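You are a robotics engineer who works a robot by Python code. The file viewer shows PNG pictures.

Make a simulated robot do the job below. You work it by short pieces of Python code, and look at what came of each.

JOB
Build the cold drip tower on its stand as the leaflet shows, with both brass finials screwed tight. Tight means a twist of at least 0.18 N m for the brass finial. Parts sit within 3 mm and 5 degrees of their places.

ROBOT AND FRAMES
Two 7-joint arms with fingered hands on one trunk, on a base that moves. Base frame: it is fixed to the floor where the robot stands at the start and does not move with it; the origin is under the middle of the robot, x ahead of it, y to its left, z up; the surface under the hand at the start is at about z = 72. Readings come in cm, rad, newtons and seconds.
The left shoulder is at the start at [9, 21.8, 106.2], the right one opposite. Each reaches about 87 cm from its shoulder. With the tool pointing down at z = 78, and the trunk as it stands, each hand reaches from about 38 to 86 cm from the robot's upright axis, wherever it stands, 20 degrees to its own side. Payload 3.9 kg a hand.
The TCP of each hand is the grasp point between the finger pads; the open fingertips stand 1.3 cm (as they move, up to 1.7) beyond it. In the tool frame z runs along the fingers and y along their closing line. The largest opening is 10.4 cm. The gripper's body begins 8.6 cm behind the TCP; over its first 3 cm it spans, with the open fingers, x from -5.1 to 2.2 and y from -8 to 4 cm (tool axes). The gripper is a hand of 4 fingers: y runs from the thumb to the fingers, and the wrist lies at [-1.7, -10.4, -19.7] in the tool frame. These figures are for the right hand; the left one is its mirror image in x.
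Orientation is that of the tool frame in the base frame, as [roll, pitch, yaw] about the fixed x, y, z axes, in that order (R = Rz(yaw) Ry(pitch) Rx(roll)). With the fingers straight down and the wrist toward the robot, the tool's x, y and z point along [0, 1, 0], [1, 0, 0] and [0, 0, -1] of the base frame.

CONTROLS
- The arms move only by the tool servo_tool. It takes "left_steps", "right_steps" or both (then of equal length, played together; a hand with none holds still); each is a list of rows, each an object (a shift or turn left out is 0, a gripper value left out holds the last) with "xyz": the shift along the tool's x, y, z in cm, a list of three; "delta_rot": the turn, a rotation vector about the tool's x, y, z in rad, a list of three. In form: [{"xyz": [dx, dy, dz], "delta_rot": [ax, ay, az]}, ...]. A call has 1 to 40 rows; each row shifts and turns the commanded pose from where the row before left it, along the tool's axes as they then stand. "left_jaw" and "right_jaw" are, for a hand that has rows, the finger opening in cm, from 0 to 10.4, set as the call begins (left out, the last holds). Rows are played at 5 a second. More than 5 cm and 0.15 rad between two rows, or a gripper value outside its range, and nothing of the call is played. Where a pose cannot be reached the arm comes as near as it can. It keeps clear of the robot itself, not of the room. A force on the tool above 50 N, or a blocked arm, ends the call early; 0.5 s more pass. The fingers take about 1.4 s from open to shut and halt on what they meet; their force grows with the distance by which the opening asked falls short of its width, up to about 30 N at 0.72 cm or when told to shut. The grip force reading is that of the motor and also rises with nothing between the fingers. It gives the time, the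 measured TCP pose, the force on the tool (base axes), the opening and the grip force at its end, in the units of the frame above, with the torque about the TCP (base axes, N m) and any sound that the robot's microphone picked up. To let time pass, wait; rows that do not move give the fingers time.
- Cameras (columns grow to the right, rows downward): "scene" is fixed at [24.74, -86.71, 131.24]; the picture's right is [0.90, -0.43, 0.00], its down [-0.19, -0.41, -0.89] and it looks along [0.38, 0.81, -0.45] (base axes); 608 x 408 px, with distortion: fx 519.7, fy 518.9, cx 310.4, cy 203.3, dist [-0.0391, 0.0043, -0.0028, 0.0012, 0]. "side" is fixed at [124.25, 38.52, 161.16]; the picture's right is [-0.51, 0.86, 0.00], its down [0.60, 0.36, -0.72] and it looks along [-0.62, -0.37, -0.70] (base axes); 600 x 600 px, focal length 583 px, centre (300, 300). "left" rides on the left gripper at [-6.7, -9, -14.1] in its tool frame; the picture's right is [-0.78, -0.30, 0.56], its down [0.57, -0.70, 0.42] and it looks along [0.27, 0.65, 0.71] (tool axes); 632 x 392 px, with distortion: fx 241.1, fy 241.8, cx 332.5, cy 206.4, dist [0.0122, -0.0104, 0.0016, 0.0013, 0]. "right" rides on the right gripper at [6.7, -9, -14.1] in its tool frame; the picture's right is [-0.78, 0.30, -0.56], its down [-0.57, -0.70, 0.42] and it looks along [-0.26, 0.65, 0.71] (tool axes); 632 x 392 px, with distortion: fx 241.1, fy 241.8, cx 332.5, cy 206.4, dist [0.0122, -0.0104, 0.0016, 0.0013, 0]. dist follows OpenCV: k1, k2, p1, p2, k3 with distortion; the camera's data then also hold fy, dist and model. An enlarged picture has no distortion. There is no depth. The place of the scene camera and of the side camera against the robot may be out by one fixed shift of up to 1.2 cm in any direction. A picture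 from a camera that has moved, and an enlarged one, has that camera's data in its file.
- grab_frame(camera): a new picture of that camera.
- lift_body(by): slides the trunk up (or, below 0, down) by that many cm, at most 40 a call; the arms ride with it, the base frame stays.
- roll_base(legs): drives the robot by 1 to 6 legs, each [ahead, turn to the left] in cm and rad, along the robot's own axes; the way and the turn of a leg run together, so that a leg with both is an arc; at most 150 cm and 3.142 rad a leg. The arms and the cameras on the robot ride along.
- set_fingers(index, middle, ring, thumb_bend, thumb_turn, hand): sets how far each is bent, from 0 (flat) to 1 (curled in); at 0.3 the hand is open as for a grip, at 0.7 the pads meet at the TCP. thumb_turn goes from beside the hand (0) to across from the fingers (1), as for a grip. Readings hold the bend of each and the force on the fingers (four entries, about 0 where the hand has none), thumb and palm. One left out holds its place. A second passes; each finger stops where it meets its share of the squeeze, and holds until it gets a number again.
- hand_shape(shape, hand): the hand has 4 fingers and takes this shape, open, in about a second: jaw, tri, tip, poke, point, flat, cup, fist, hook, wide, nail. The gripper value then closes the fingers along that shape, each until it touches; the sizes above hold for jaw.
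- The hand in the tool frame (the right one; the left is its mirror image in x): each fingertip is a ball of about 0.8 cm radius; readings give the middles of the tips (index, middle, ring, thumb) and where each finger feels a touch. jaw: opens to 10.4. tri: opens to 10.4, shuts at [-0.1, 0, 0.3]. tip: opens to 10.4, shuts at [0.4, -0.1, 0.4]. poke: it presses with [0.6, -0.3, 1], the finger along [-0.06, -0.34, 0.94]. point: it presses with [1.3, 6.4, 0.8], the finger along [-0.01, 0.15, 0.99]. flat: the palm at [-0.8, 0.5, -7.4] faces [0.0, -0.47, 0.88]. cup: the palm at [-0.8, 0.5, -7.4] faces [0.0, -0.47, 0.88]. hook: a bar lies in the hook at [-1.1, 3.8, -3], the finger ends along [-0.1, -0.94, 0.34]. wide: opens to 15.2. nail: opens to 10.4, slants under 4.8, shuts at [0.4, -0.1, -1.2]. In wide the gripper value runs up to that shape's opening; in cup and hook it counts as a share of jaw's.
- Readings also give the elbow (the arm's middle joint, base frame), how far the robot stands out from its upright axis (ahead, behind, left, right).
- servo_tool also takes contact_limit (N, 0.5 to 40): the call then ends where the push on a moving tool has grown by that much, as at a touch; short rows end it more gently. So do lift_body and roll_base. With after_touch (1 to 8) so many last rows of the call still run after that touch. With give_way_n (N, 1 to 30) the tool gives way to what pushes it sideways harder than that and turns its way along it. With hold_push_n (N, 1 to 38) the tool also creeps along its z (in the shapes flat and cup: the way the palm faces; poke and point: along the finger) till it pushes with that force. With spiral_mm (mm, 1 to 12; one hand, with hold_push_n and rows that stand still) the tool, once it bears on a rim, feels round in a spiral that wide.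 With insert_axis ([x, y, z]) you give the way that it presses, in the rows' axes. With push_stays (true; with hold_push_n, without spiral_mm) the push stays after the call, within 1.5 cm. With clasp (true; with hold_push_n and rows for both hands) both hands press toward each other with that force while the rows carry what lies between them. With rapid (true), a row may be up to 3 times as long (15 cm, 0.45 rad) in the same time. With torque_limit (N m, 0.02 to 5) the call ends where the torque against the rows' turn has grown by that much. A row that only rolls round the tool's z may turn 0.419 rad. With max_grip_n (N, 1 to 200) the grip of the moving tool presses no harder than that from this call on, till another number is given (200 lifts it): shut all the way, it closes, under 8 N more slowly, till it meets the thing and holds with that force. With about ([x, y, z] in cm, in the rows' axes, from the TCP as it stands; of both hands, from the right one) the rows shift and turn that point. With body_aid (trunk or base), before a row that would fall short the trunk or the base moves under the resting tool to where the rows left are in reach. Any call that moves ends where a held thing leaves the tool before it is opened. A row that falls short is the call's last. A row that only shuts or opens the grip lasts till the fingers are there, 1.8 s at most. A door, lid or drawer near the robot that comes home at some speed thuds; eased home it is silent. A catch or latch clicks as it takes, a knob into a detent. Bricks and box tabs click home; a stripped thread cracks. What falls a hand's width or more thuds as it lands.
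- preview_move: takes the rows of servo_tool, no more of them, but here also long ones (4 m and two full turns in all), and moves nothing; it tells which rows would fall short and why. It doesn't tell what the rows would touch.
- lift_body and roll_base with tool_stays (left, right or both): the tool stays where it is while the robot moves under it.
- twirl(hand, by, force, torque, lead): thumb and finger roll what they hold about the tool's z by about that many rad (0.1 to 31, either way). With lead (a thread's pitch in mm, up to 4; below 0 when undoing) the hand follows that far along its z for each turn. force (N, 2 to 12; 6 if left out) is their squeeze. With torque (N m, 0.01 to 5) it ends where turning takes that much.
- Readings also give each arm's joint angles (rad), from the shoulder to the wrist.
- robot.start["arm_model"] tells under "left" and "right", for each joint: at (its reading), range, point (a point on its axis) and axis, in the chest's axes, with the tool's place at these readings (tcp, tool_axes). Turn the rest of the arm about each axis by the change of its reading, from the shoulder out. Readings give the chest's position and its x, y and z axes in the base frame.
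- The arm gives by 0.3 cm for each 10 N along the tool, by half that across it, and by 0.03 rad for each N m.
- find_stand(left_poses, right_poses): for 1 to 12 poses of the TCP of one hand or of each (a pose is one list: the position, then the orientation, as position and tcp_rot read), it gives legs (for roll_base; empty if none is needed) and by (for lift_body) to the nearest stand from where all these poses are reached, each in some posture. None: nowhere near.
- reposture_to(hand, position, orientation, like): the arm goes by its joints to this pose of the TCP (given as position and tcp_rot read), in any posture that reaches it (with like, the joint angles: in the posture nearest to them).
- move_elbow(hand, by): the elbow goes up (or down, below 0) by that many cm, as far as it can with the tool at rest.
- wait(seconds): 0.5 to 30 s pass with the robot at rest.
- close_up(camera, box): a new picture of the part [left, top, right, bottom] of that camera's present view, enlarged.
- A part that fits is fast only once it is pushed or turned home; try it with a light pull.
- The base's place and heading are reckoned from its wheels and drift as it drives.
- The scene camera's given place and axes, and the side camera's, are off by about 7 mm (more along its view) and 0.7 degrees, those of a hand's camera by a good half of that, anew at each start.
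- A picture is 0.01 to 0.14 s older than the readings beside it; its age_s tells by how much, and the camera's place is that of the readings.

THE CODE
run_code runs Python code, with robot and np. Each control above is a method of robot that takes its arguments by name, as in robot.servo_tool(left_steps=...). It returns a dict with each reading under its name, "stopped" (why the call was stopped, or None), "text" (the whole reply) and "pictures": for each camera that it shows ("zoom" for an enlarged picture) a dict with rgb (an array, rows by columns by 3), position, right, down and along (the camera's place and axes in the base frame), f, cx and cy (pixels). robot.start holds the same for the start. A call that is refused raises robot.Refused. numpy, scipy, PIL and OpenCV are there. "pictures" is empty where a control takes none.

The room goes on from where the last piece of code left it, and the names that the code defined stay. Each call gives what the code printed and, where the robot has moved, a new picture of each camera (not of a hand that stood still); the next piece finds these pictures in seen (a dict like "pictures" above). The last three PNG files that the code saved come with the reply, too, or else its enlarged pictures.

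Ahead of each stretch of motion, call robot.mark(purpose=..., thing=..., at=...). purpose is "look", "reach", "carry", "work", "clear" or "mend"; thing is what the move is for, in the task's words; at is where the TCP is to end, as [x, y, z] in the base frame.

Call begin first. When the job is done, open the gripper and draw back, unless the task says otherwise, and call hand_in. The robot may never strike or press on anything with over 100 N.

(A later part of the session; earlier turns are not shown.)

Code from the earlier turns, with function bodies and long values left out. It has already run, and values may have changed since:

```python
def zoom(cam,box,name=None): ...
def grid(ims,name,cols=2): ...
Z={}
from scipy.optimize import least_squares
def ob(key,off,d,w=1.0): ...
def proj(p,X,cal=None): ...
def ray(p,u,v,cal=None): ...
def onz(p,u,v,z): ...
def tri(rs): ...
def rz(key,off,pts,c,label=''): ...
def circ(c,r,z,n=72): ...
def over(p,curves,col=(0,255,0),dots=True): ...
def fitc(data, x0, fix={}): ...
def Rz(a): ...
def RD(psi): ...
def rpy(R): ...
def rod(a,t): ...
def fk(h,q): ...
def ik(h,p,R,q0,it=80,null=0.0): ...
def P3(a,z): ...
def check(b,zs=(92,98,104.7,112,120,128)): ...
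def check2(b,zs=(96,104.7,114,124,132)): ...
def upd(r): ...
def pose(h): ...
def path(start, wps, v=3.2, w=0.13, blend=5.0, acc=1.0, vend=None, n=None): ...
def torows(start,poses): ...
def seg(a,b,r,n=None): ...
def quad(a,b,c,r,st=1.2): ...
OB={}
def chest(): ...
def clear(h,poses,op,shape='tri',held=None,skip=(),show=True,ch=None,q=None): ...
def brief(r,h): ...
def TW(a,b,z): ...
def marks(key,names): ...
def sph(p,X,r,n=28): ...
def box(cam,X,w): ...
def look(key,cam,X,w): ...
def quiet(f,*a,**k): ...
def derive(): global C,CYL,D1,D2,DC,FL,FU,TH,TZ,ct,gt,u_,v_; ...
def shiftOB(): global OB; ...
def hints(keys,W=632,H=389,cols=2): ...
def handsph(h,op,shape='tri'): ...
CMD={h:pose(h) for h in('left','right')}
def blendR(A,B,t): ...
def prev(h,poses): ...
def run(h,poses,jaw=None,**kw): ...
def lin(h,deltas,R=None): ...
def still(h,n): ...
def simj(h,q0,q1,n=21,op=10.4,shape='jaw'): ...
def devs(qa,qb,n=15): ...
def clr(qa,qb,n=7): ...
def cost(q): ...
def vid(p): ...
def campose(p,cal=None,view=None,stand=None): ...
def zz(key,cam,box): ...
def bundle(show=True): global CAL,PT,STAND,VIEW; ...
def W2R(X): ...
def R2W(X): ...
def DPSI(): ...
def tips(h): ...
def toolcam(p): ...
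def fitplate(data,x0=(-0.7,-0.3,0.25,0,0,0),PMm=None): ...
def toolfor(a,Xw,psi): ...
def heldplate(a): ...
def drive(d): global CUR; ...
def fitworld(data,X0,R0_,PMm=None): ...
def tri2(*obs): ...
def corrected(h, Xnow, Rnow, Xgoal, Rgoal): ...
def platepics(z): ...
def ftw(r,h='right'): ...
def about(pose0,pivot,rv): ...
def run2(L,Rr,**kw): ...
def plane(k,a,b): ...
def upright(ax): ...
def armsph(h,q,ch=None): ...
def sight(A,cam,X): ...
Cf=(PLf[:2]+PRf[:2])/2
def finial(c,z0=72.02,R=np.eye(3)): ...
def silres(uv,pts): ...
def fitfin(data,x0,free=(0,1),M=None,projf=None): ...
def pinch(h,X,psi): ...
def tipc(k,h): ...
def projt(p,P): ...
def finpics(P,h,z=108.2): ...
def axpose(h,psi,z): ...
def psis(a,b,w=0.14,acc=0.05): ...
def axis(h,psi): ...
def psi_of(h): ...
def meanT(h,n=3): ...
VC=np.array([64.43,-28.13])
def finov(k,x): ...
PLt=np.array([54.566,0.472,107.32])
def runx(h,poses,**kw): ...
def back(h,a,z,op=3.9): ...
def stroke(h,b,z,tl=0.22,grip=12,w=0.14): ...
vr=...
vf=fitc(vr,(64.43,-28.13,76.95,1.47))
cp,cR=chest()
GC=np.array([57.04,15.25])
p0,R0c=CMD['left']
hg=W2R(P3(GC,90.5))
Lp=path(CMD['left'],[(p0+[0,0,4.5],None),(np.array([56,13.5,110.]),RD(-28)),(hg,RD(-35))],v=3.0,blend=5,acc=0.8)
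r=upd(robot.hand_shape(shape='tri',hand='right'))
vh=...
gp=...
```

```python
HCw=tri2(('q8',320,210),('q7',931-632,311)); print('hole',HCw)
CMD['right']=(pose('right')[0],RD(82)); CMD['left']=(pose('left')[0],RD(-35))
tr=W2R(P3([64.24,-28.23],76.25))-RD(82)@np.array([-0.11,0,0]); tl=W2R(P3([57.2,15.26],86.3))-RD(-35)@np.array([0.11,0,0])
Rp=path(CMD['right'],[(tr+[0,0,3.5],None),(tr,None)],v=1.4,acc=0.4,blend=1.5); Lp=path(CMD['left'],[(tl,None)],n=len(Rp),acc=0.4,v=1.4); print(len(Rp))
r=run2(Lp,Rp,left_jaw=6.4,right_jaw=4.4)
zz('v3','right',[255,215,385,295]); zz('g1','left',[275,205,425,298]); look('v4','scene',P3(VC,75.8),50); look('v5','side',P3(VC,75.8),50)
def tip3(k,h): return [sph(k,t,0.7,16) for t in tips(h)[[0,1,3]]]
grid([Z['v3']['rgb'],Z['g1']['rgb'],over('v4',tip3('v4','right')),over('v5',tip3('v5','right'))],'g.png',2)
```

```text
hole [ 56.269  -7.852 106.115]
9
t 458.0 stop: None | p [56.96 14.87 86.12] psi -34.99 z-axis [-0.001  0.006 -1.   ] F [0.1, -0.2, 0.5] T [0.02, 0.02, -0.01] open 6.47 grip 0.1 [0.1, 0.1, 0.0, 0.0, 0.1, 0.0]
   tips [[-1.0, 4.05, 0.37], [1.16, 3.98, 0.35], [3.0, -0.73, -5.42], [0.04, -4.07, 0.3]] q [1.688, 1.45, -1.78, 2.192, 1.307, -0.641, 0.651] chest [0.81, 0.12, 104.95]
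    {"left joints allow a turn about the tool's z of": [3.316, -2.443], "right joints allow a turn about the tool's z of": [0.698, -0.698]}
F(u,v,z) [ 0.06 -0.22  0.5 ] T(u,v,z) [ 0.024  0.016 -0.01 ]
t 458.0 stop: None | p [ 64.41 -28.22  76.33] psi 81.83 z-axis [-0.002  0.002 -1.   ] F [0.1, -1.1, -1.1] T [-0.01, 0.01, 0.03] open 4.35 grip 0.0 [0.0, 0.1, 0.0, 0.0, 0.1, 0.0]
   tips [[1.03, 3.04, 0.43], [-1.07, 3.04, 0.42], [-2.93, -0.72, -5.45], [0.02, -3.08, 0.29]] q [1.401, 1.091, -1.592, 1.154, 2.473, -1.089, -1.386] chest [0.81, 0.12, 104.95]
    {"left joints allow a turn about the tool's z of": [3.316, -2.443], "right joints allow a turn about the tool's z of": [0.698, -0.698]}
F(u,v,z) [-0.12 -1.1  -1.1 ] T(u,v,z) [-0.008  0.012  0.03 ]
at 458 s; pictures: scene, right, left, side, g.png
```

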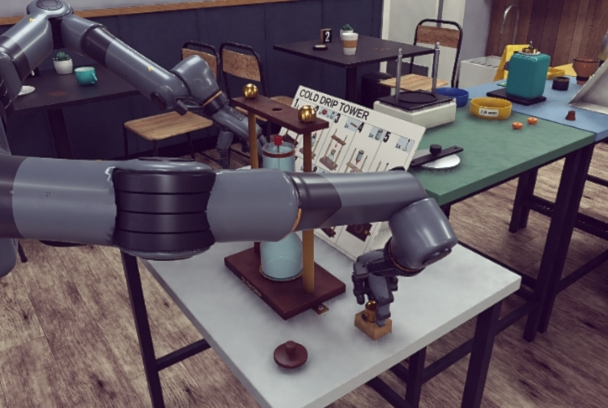

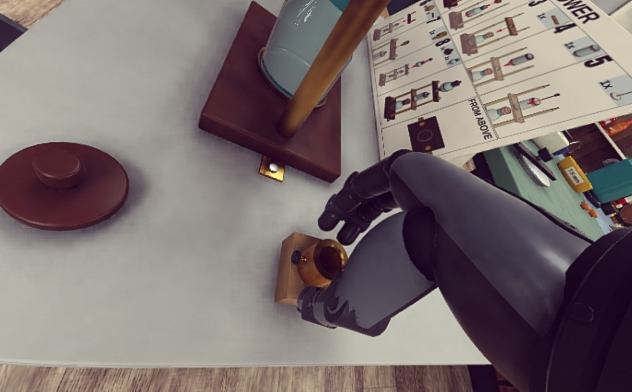

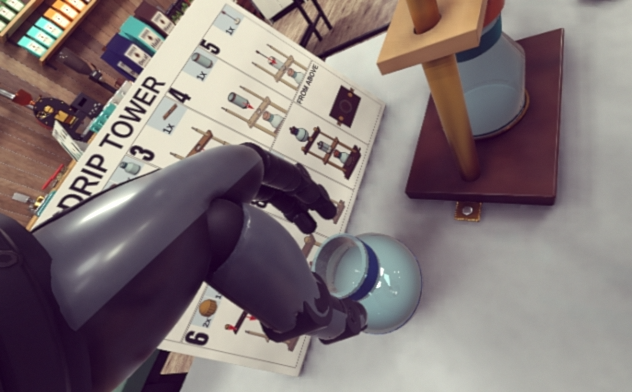

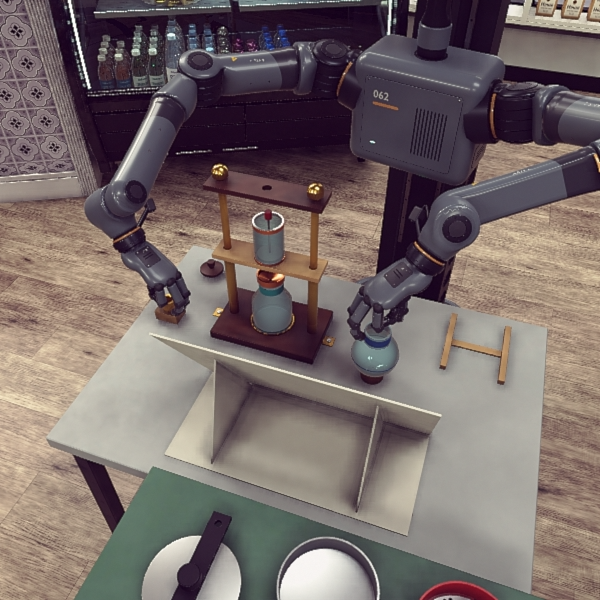

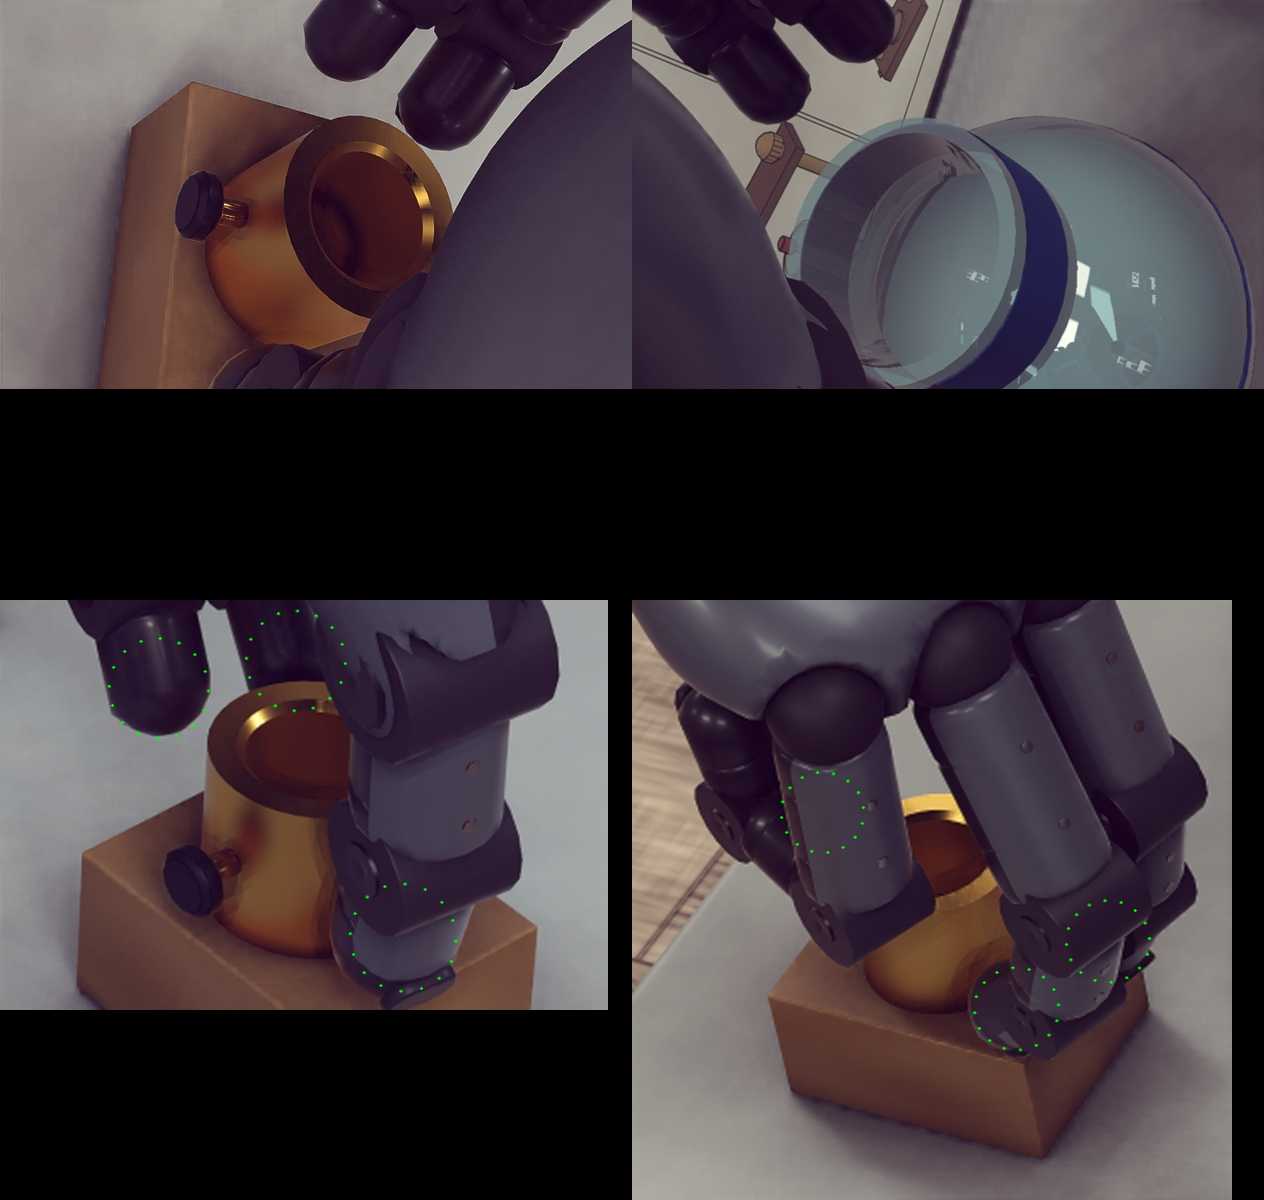

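```python
def fitring_t(k,off,pts,r,x0,free=(0,1,2)):
    p=Z[k]; o,R=toolcam(p); x0=np.array(x0,float); free=list(free)
    def full(q): x=x0.copy(); x[free]=q; return x
    def res(q):
        x=full(q); out=[]
        for u,v in pts:
            d=R@np.array([(u-off[0]+.5-p['cx'])/p['f'],(v-off[1]+.5-p['cy'])/p['f'],1]); X=o+d*(x[2]-o[2])/d[2]; out.append(np.linalg.norm(X[:2]-x[:2])-r)
        return out
    s=least_squares(res,x0[free]); print('ring in tool',full(s.x),'rms',np.sqrt(np.mean(s.fun**2)).round(3)); return full(s.x)
vpts=[(284,200),(294,152),(322,123),(355,115),(400,133),(440,175),(300,260),(330,297),(365,318)]
vt_=fitring_t('v3',(0,0),vpts,1.5,(0,0,-0.6)); fitring_t('v3',(0,0),vpts,1.5,(0,0,-0.6),(0,1))
gpts=[(787,255),(800,205),(835,155),(880,124),(920,118),(965,133),(1000,175),(1015,235),(1005,295),(975,345),(935,380)]
gt_=fitring_t('g1',(632,0),gpts,2.35,(0,0,1.4)); fitring_t('g1',(632,0),gpts,2.35,(0,0,1.45),(0,1))
```

```text
ring in tool [-0.153 -0.064 -0.402] rms 0.019
ring in tool [-0.074 -0.184 -0.6  ] rms 0.026
ring in tool [ 0.163 -0.226  0.804] rms 0.022
ring in tool [0.395 0.177 1.45 ] rms 0.096
at 458 s; pictures: none, as the robot has not moved
```

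```python
r=run('right',still('right',5),jaw=0,max_grip_n=14); ftw(r)
zz('v3a','right',[255,215,385,295])
robot.mark(purpose='carry',thing='brass valve',at=[56.4,-7.9,108.1])
CMD['right']=(pose('right')[0],CMD['right'][1])
r=run('right',lin('right',[[0,0,z] for z in(0.15,0.3,0.45,0.6,0.7,0.7,0.6,0.4)]),contact_limit=8); ftw(r)
zz('v3','right',[255,215,385,295]); look('v4','scene',P3(VC,77),70); look('v5','side',P3(VC,77),70)
grid([Z[k]['rgb'] for k in('v3a','v3','v4','v5')],'g.png',2)
```

```text
t 460.6 stop: None | p [ 64.45 -28.22  76.3 ] psi 81.83 z-axis [-0.002  0.002 -1.   ] F [-0.9, -2.3, -0.3] T [-0.05, -0.03, 0.0] open 2.22 grip 10.1 [3.5, 5.3, 0.1, 0.1, 9.9, 0.0]
   tips [[0.84, 1.77, 0.31], [-1.05, 1.69, 0.33], [-3.0, -0.54, -6.4], [-0.03, -2.06, 0.25]] q [1.4, 1.089, -1.592, 1.15, 2.471, -1.089, -1.386] chest [0.75, 0.14, 104.89]
    {'left_mean force': [-0.12, -0.03, -0.17], 'right_mean force': [-0.09, -0.47, 0.02], 'right_touch': [[0.54, 1.3, 0.3], [-0.98, 1.2, 0.42], None, [-0.03, -1.47, 0.3]], "right joints allow a turn about the tool's z of": [0.698, -0.698]}
F(u,v,z) [-0.18 -0.44  0.02] T(u,v,z) [-0.055 -0.02   0.   ]
t 462.8 stop: None | p [ 64.46 -28.13  80.17] psi 81.83 z-axis [-0.002  0.002 -1.   ] F [-0.4, -0.4, -0.7] T [0.01, -0.03, -0.04] open 2.11 grip 14.2 [5.7, 7.9, 0.1, 0.0, 12.9, 0.0]
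   tips [[0.81, 1.82, 0.32], [-1.04, 1.78, 0.41], [-3.01, -0.43, -6.44], [-0.04, -1.93, 0.32]] q [1.45, 1.134, -1.567, 1.194, 2.454, -1.134, -1.33] chest [0.77, 0.16, 104.89]
    {'right_touch': [[0.63, 1.46, 0.4], [-0.93, 1.32, 0.46], None, [0.05, -1.42, 0.26]], "right joints allow a turn about the tool's z of": [0.698, -0.698]}
F(u,v,z) [-0.47 -0.31 -0.7 ] T(u,v,z) [ 0.004 -0.031 -0.04 ]
at 463 s; pictures: scene, right, side, g.png
```

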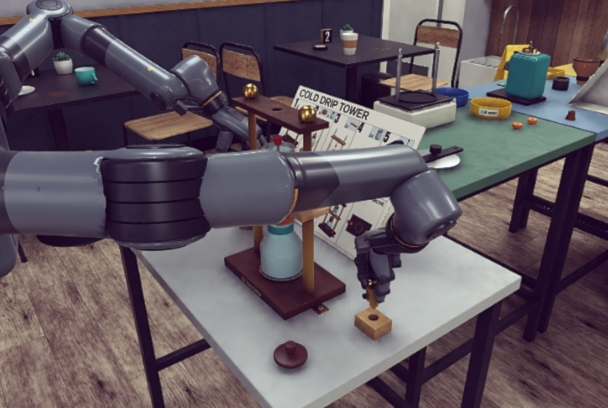

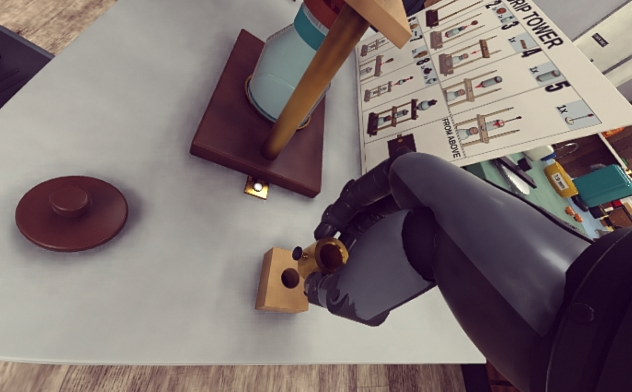

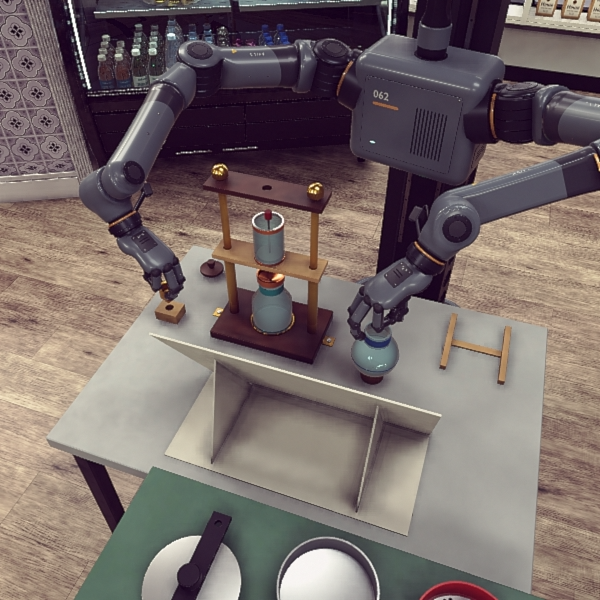

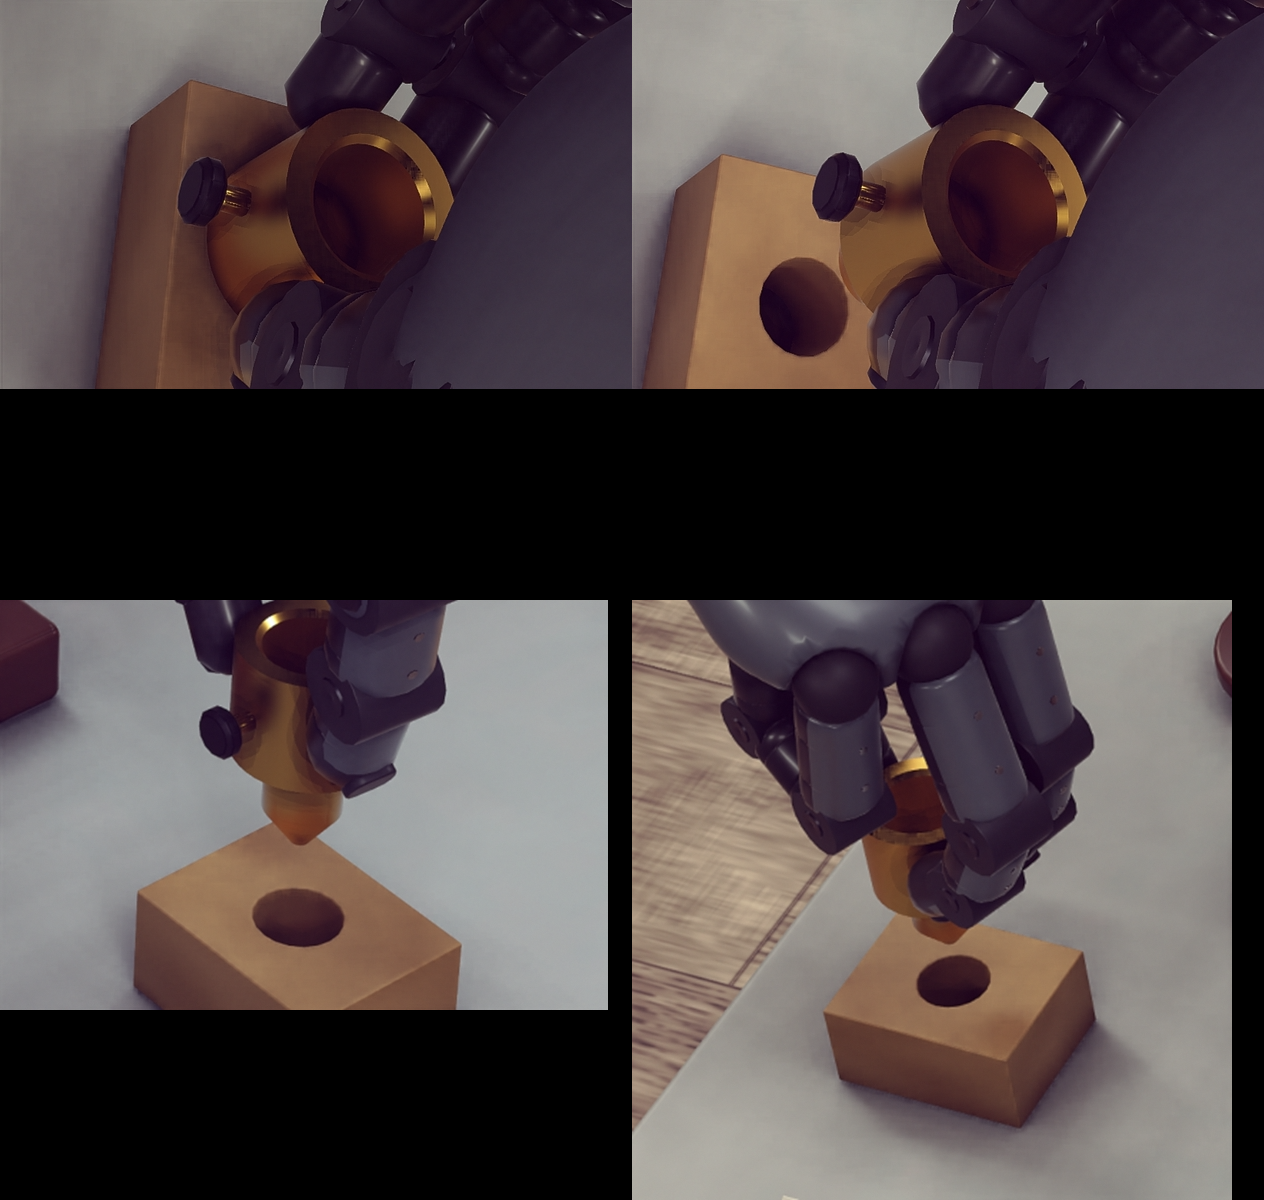

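```python
tipw=tri2(('v4',301,245),('v5',949-632,344)); print('spigot tip',tipw)
vpts=[(923,190),(932,143),(960,113),(993,105),(1040,125),(1075,165),(940,248),(965,275)]
vt_=fitring_t('v3',(632,0),vpts,1.5,(0,0,-0.5))
p,R=pose('right'); print('tip in tool',R.T@(W2R(tipw)-p))
def knobdir(k,uv,top):
    pz=Z[k]; o,Rc=toolcam(pz); d=Rc@np.array([(uv[0]+.5-pz['cx'])/pz['f'],(uv[1]+.5-pz['cy'])/pz['f'],1]); X=o+d*(top[2]+1.3-o[2])/d[2]
    v=X[:2]-top[:2]; return np.degrees(np.arctan2(v[1],v[0])),np.linalg.norm(v)
print('knob in tool now',knobdir('v3',(831-632,188),vt_))
kb=onz(Z['v4'],216.5,134.5,tipw[2]+2+1.3); print(kb,np.degrees(np.arctan2(*(tipw-kb)[1::-1])),np.linalg.norm((tipw-kb)[:2]))
```

```text
spigot tip [ 64.55  -27.907  75.989]
ring in tool [-0.34   0.436  0.015] rms 0.017
tip in tool [-0.091  0.118  4.181]
knob in tool now (np.float64(-18.549050546028916), np.float64(2.353831478313203))
[ 62.487 -27.861  79.289] -1.2714483700165784 2.063386401289858
at 463 s; pictures: none, as the robot has not moved
```

```python
vtip=np.array([-0.1,0.08,4.18]); Rv=RD(85.2)
hv=W2R(P3(HCw,106.9))-Rv@vtip; print(hv)
val=np.array([[-0.1,0,0.2,1.6],[-0.1,0,1.5,1.6],[-0.1,0,3.4,0.85],[2.0,-0.7,0.8,0.6]])
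p0=CMD['right'][0]
Rp=path(CMD['right'],[(np.array([65,-27.5,101.]),RD(83)),(np.array([62.5,-16,116.5]),RD(85)),(hv+[0,0,4.2],Rv),(hv,Rv)],v=3.0,acc=0.7,blend=6); print(len(Rp))
clear('right',Rp,2.2,'tri',held=val,skip=('valve',)); prev('right',Rp)
r=run('right',Rp); ftw(r)
look('v4','scene',P3(HCw,108.6),56); look('v5','side',P3(HCw,108.2),60); zz('v3','right',[255,215,385,295])
grid([Z[k]['rgb'] for k in('v4','v3','v5')],'g.png',2)
```

```text
[ 56.2    -8.024 111.08 ]
23
23 rows; near: {('hand', 'top'): (3.0, 11), ('hand', 'finR'): (3.4, 12), ('held', 'top'): (0.7, 22), ('held', 'finR'): (3.8, 14)} | joint margin 0.26 err 0.00 arm low 94 q [ 1.59   1.031 -0.819  1.543  2.113 -1.529 -0.456]
preview: every row is in reach
t 467.8 stop: None | p [ 55.96  -8.15 110.9 ] psi 85.10 z-axis [ 0.003  0.    -1.   ] F [-0.1, 0.5, -0.7] T [0.01, 0.0, 0.02] open 2.12 grip 13.7 [5.7, 7.6, 0.0, 0.1, 12.5, 0.1]
   tips [[0.81, 1.82, 0.32], [-1.05, 1.73, 0.37], [-3.01, -0.43, -6.44], [-0.04, -1.93, 0.32]] q [2.023, 1.152, -1.442, 1.518, 2.482, -1.309, -0.654] chest [0.78, 0.16, 104.87]
    {'right_touch': [[0.6, 1.37, 0.36], [-0.91, 1.25, 0.3], None, [0.04, -1.47, 0.32]], "right joints allow a turn about the tool's z of": [3.491, -0.873]}
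F(u,v,z) [-0.    0.51 -0.7 ] T(u,v,z) [ 0.01  -0.002  0.02 ]
at 468 s; pictures: scene, right, side, g.png
```

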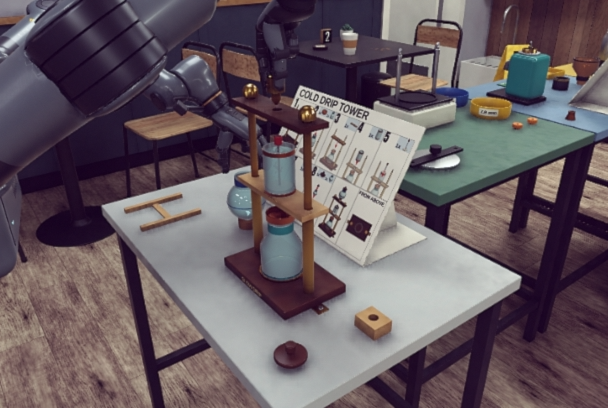

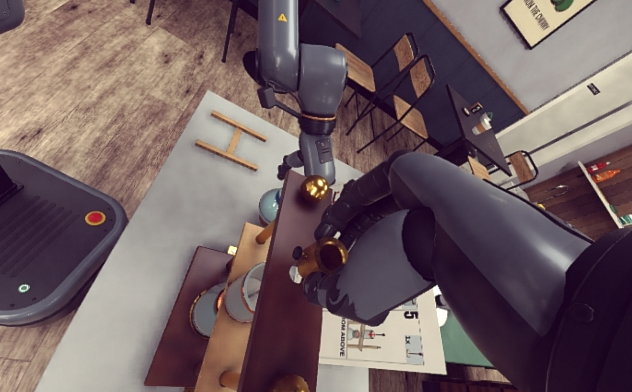

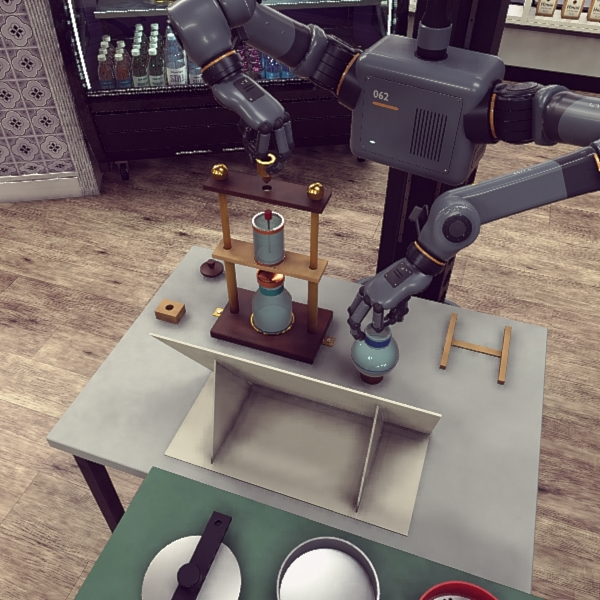

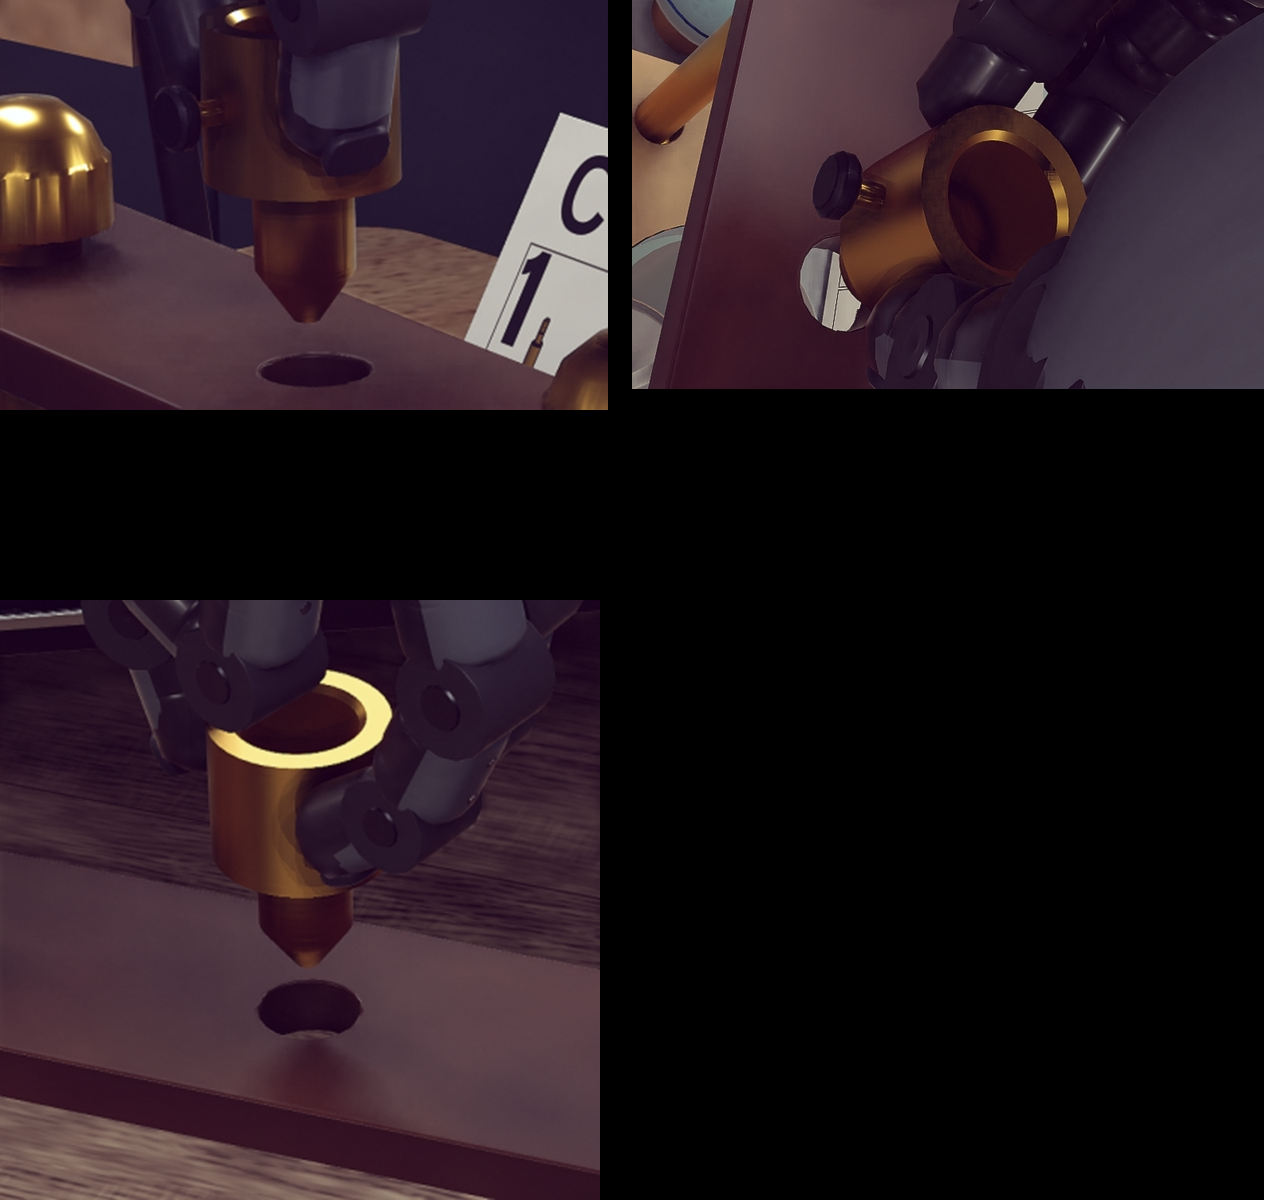

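```python
tipw=tri2(('v4',307,319),('v5',307,364)); print('tip',tipw,'hole',HCw)
top=fitc([('v5',(0,600),[(208,728),(235,756),(295,768),(355,754),(391,715),(370,684),(330,671)]),('v4',(0,0),[(199,25),(215,35),(260,42)])],(56.2,-7.9,111.5,1.5),{3:1.5})
bot=fitc([('v5',(0,600),[(214,860),(240,886),(300,899),(350,890)]),('v4',(0,0),[(204,182),(240,196),(300,200),(360,194),(402,177)])],(56.2,-7.9,108.9,1.5),{3:1.5})
print('tilt deg',np.degrees((top[:2]-tipw[:2])/(top[2]-tipw[2])))
# knob: middle of the disc, relative to the rim in the same hand picture
p,R=pose('right'); ztool=p[2]-top[2]
vpts=[(923,190),(932,143),(960,113),(993,105),(1040,125),(1075,165),(940,248),(965,275)]
for zt in(-0.5,-0.3):
    vt_=fitring_t('v3',(632,0),vpts,1.5,(0,0,zt),(0,1)); a,d=knobdir('v3',(837-632,186),vt_); print('knob tool angle',a,d,'heading',85.1-90-a)
# the same reading before the pick, when the heading was known
for zt in(-0.5,-0.3):
    vt0=fitring_t('v3a',(0,0),[(286,195),(296,148),(325,117),(357,108),(403,128),(440,170),(303,252),(330,280)],1.5,(0,0,zt),(0,1)); a,d=knobdir('v3a',(203,190),vt0); print('after closing',a,d,'heading',81.83-90-a)
ax=(top[:3]+bot[:3])/2
for rr in(2.2,2.3,2.4):
    o,dd=ray(Z['v4'],177.5,119.5); ts=np.linspace(70,100,30001); P=o+ts[:,None]*dd; e=np.abs(np.linalg.norm(P[:,:2]-ax[:2],axis=1)-rr); i=np.argmin(e[:np.argmin(np.linalg.norm(P[:,:2]-ax[:2],axis=1))]); print(rr,P[i],np.degrees(np.arctan2(*(ax-P[i])[1::-1])))
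```

```text
tip [ 56.165  -7.905 106.937] hole [ 56.269  -7.852 106.115]
fit [ 56.181  -7.89  111.546   1.5  ] rms 0.02760502332603195
fit [ 56.215  -7.805 109.179   1.5  ] rms 0.044223773539143856
tilt deg [0.202 0.18 ]
ring in tool [-0.144  0.1   -0.5  ] rms 0.043
knob tool angle -15.781159989536429 2.2066739738175554 heading 10.881159989536423
ring in tool [-0.22   0.231 -0.3  ] rms 0.029
knob tool angle -16.34476676391747 2.226724646599603 heading 11.444766763917464
ring in tool [-0.108  0.004 -0.5  ] rms 0.047
after closing -15.410325253513596 2.167161585851765 heading 7.2403252535135945
ring in tool [-0.183  0.134 -0.3  ] rms 0.034
after closing -15.976253188997905 2.186471976055813 heading 7.806253188997903
2.2 [ 54.031  -8.221 110.364] 9.770986964251021
2.3 [ 53.965  -8.399 110.411] 13.860730381561234
2.4 [ 53.906  -8.56  110.454] 17.26212413300848
at 468 s; pictures: none, as the robot has not moved
```

```python
r=run('right',lin('right',[[0.07,0.03,-0.15],[0.03,0.02,-0.3],[0,0,-0.4],[0,0,-0.4],[0,0,-0.4],[0,0,-0.35],[0,0,-0.3],[0,0,-0.2],[0,0,-0.15],[0,0,-0.12],[0,0,-0.1],[0,0,-0.1],[0,0,-0.1]]),contact_limit=3.5); ftw(r)
look('v4','scene',P3(HCw,106.8),56); look('v5','side',P3(HCw,107),50); zz('v3','right',[255,215,385,295])
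vm=[circ(HCw[:2],1.5,106.11,28),circ(HCw[:2],1.5,108.72,28)]
grid([over('v4',vm),Z['v3']['rgb'],over('v5',vm)],'g.png',2)
```

```text
t 470.9 stop: None | p [ 56.19  -8.03 107.97] psi 85.10 z-axis [ 0.001 -0.002 -1.   ] F [-0.3, 0.9, -1.6] T [-0.03, 0.03, 0.0] open 2.12 grip 13.9 [6.0, 7.6, 0.1, 0.1, 12.6, 0.1]
   tips [[0.81, 1.82, 0.32], [-1.05, 1.73, 0.37], [-3.01, -0.43, -6.44], [-0.04, -1.93, 0.32]] q [1.991, 1.168, -1.471, 1.578, 2.47, -1.243, -0.67] chest [0.89, 0.18, 104.87]
    {'right_touch': [[0.58, 1.46, 0.33], [-0.95, 1.3, 0.35], None, [0.02, -1.41, 0.26]], "right joints allow a turn about the tool's z of": [3.491, -1.047]}
F(u,v,z) [-0.12  0.94 -1.6 ] T(u,v,z) [-0.024  0.035  0.   ]
at 471 s; pictures: scene, right, side, g.png
```

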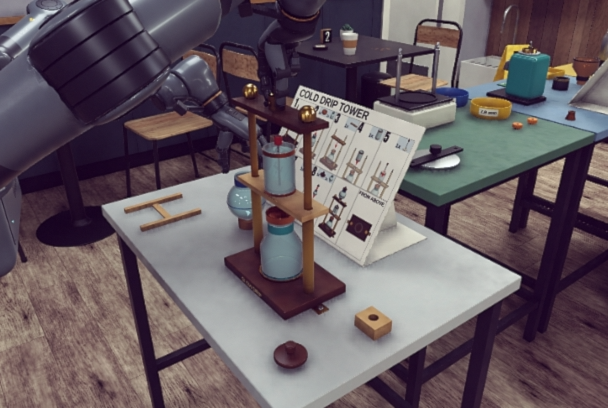

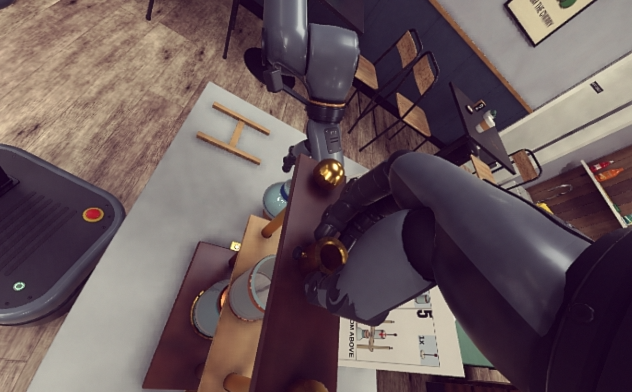

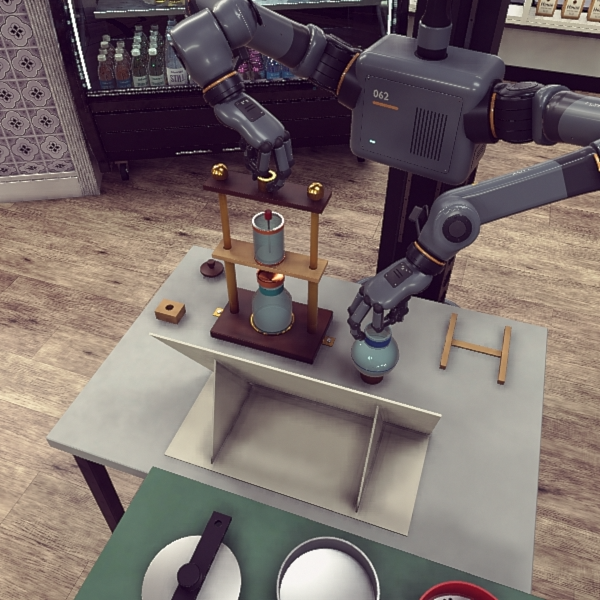

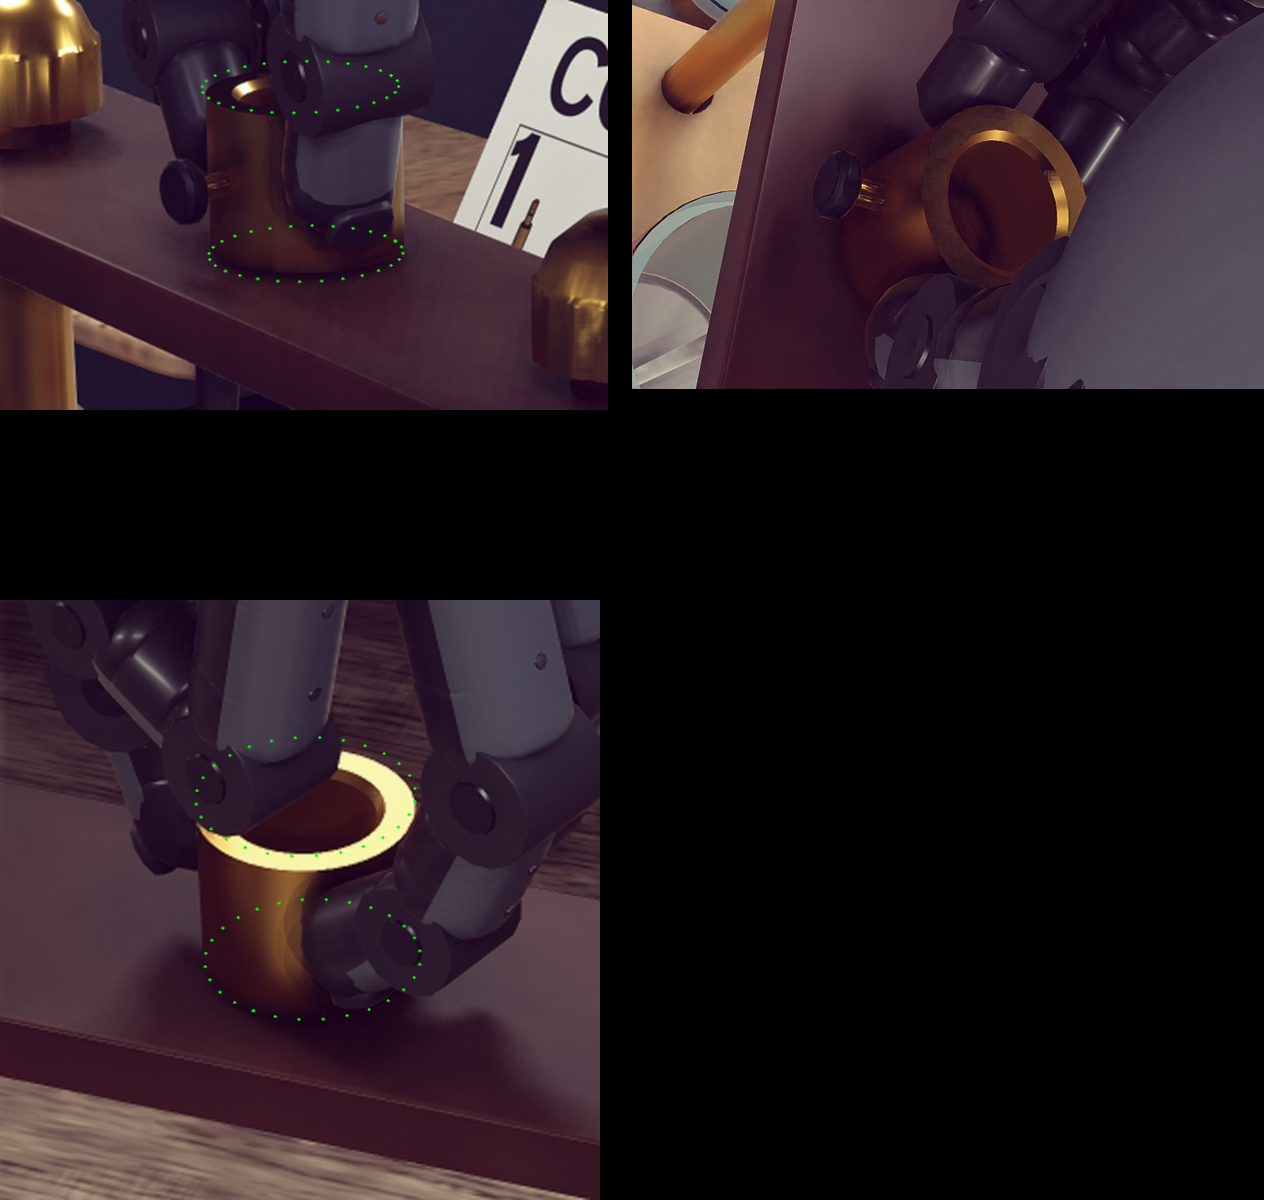

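```python
r=run('right',lin('right',[[0,0,-0.08]]*6),contact_limit=3); ftw(r)
look('v4','scene',P3(HCw,106.8),56); look('v5','side',P3(HCw,107),50)
vm=[circ(HCw[:2],1.5,106.11,28),circ(HCw[:2],1.5,108.51,28)]
grid([over('v4',vm),over('v5',vm)],'g.png',2)
```

```text
t 472.4 stop: stopped in row 4 (right hand): the force on the tool changed by as much as was asked; the commanded pose now lies on the row's line, as far along as the tool got | p [ 56.13  -8.03 107.92] psi 85.10 z-axis [ 0.003  0.    -1.   ] F [0.0, -0.1, 1.2] T [0.02, -0.03, -0.01] open 2.13 grip 14.3 [6.0, 8.0, 0.0, 0.0, 13.2, 0.0]
   tips [[0.81, 1.82, 0.32], [-1.05, 1.73, 0.37], [-3.01, -0.43, -6.44], [-0.04, -1.93, 0.32]] q [1.988, 1.168, -1.47, 1.583, 2.468, -1.239, -0.668] chest [0.88, 0.18, 104.87]
    {'right_touch': [[0.61, 1.45, 0.41], [-0.85, 1.35, 0.46], None, [0.0, -1.35, 0.37]], "right joints allow a turn about the tool's z of": [3.491, -1.047], 'stopped in row 4 (right hand)': "the force on the tool changed by as much as was asked; the commanded pose now lies on the row's line, as far along as the tool got"}
F(u,v,z) [-0.02 -0.1   1.2 ] T(u,v,z) [ 0.014 -0.033 -0.01 ]
at 472 s; pictures: scene, side, g.png
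```

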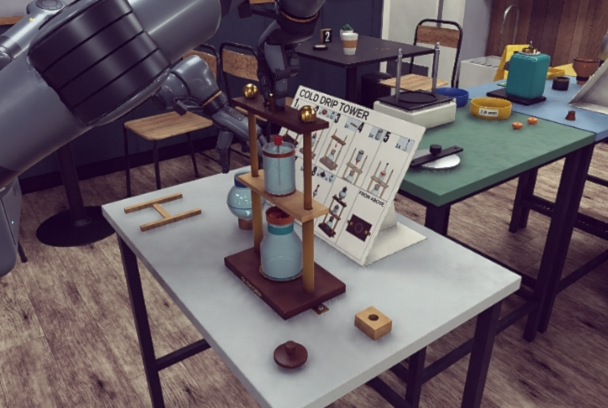

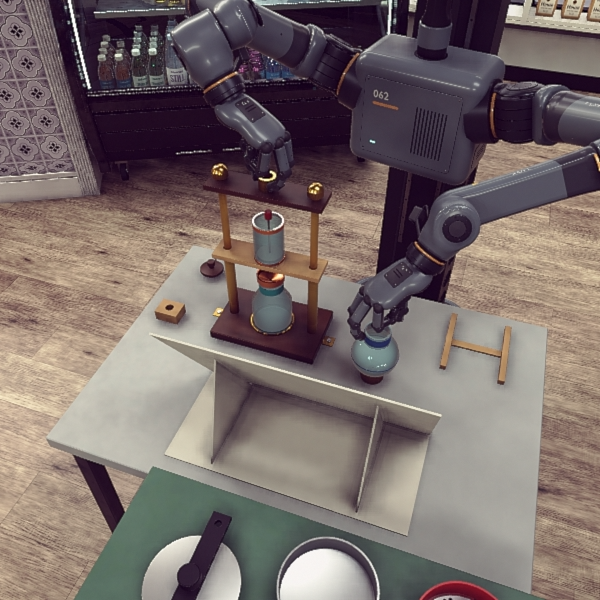

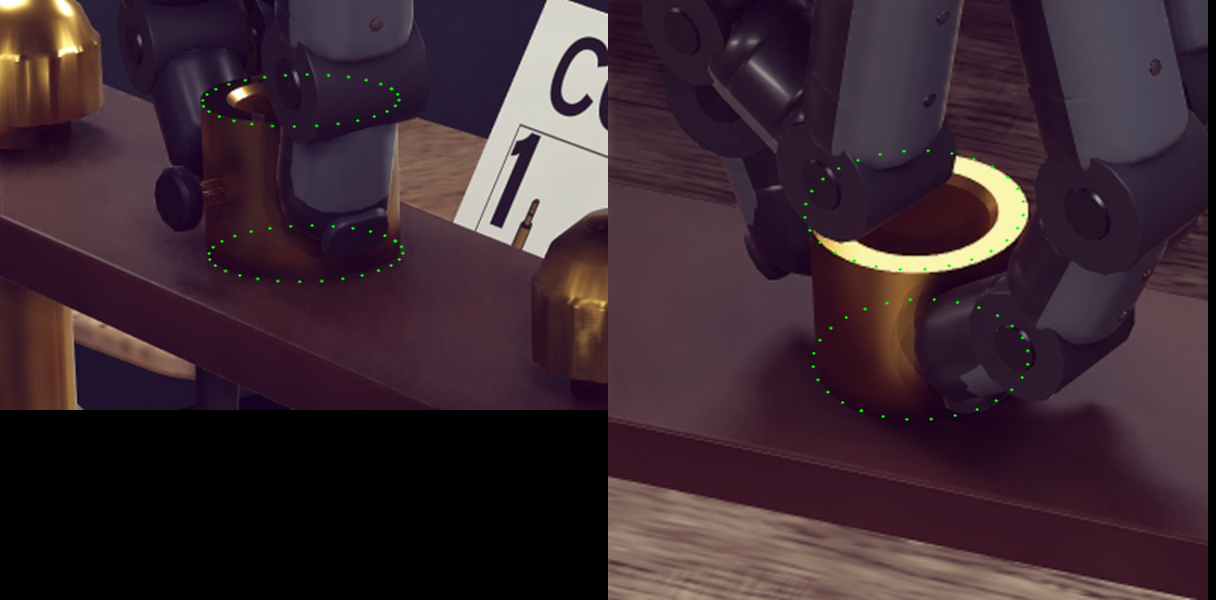

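```python
zz('g1','left',[290,215,430,340]); look('g2','side',P3(GC,82),90)
def tip3(k,h): return [sph(k,t,0.7,16) for t in tips(h)[[0,1,3]]]
gm=[circ(GC,2.35,84.75,32),circ(GC,2.35,82.5,32),circ(GC,4.4,78.3,40)]
grid([over('g1',gm),over('g2',gm+tip3('g2','left'))],'g.png',2)
print(pose('left')[0],R2W(pose('left')[0]))
```

```text
[56.96 14.91 86.11] [56.892 15.012 86.11 ]
at 472 s; pictures: g.png
```

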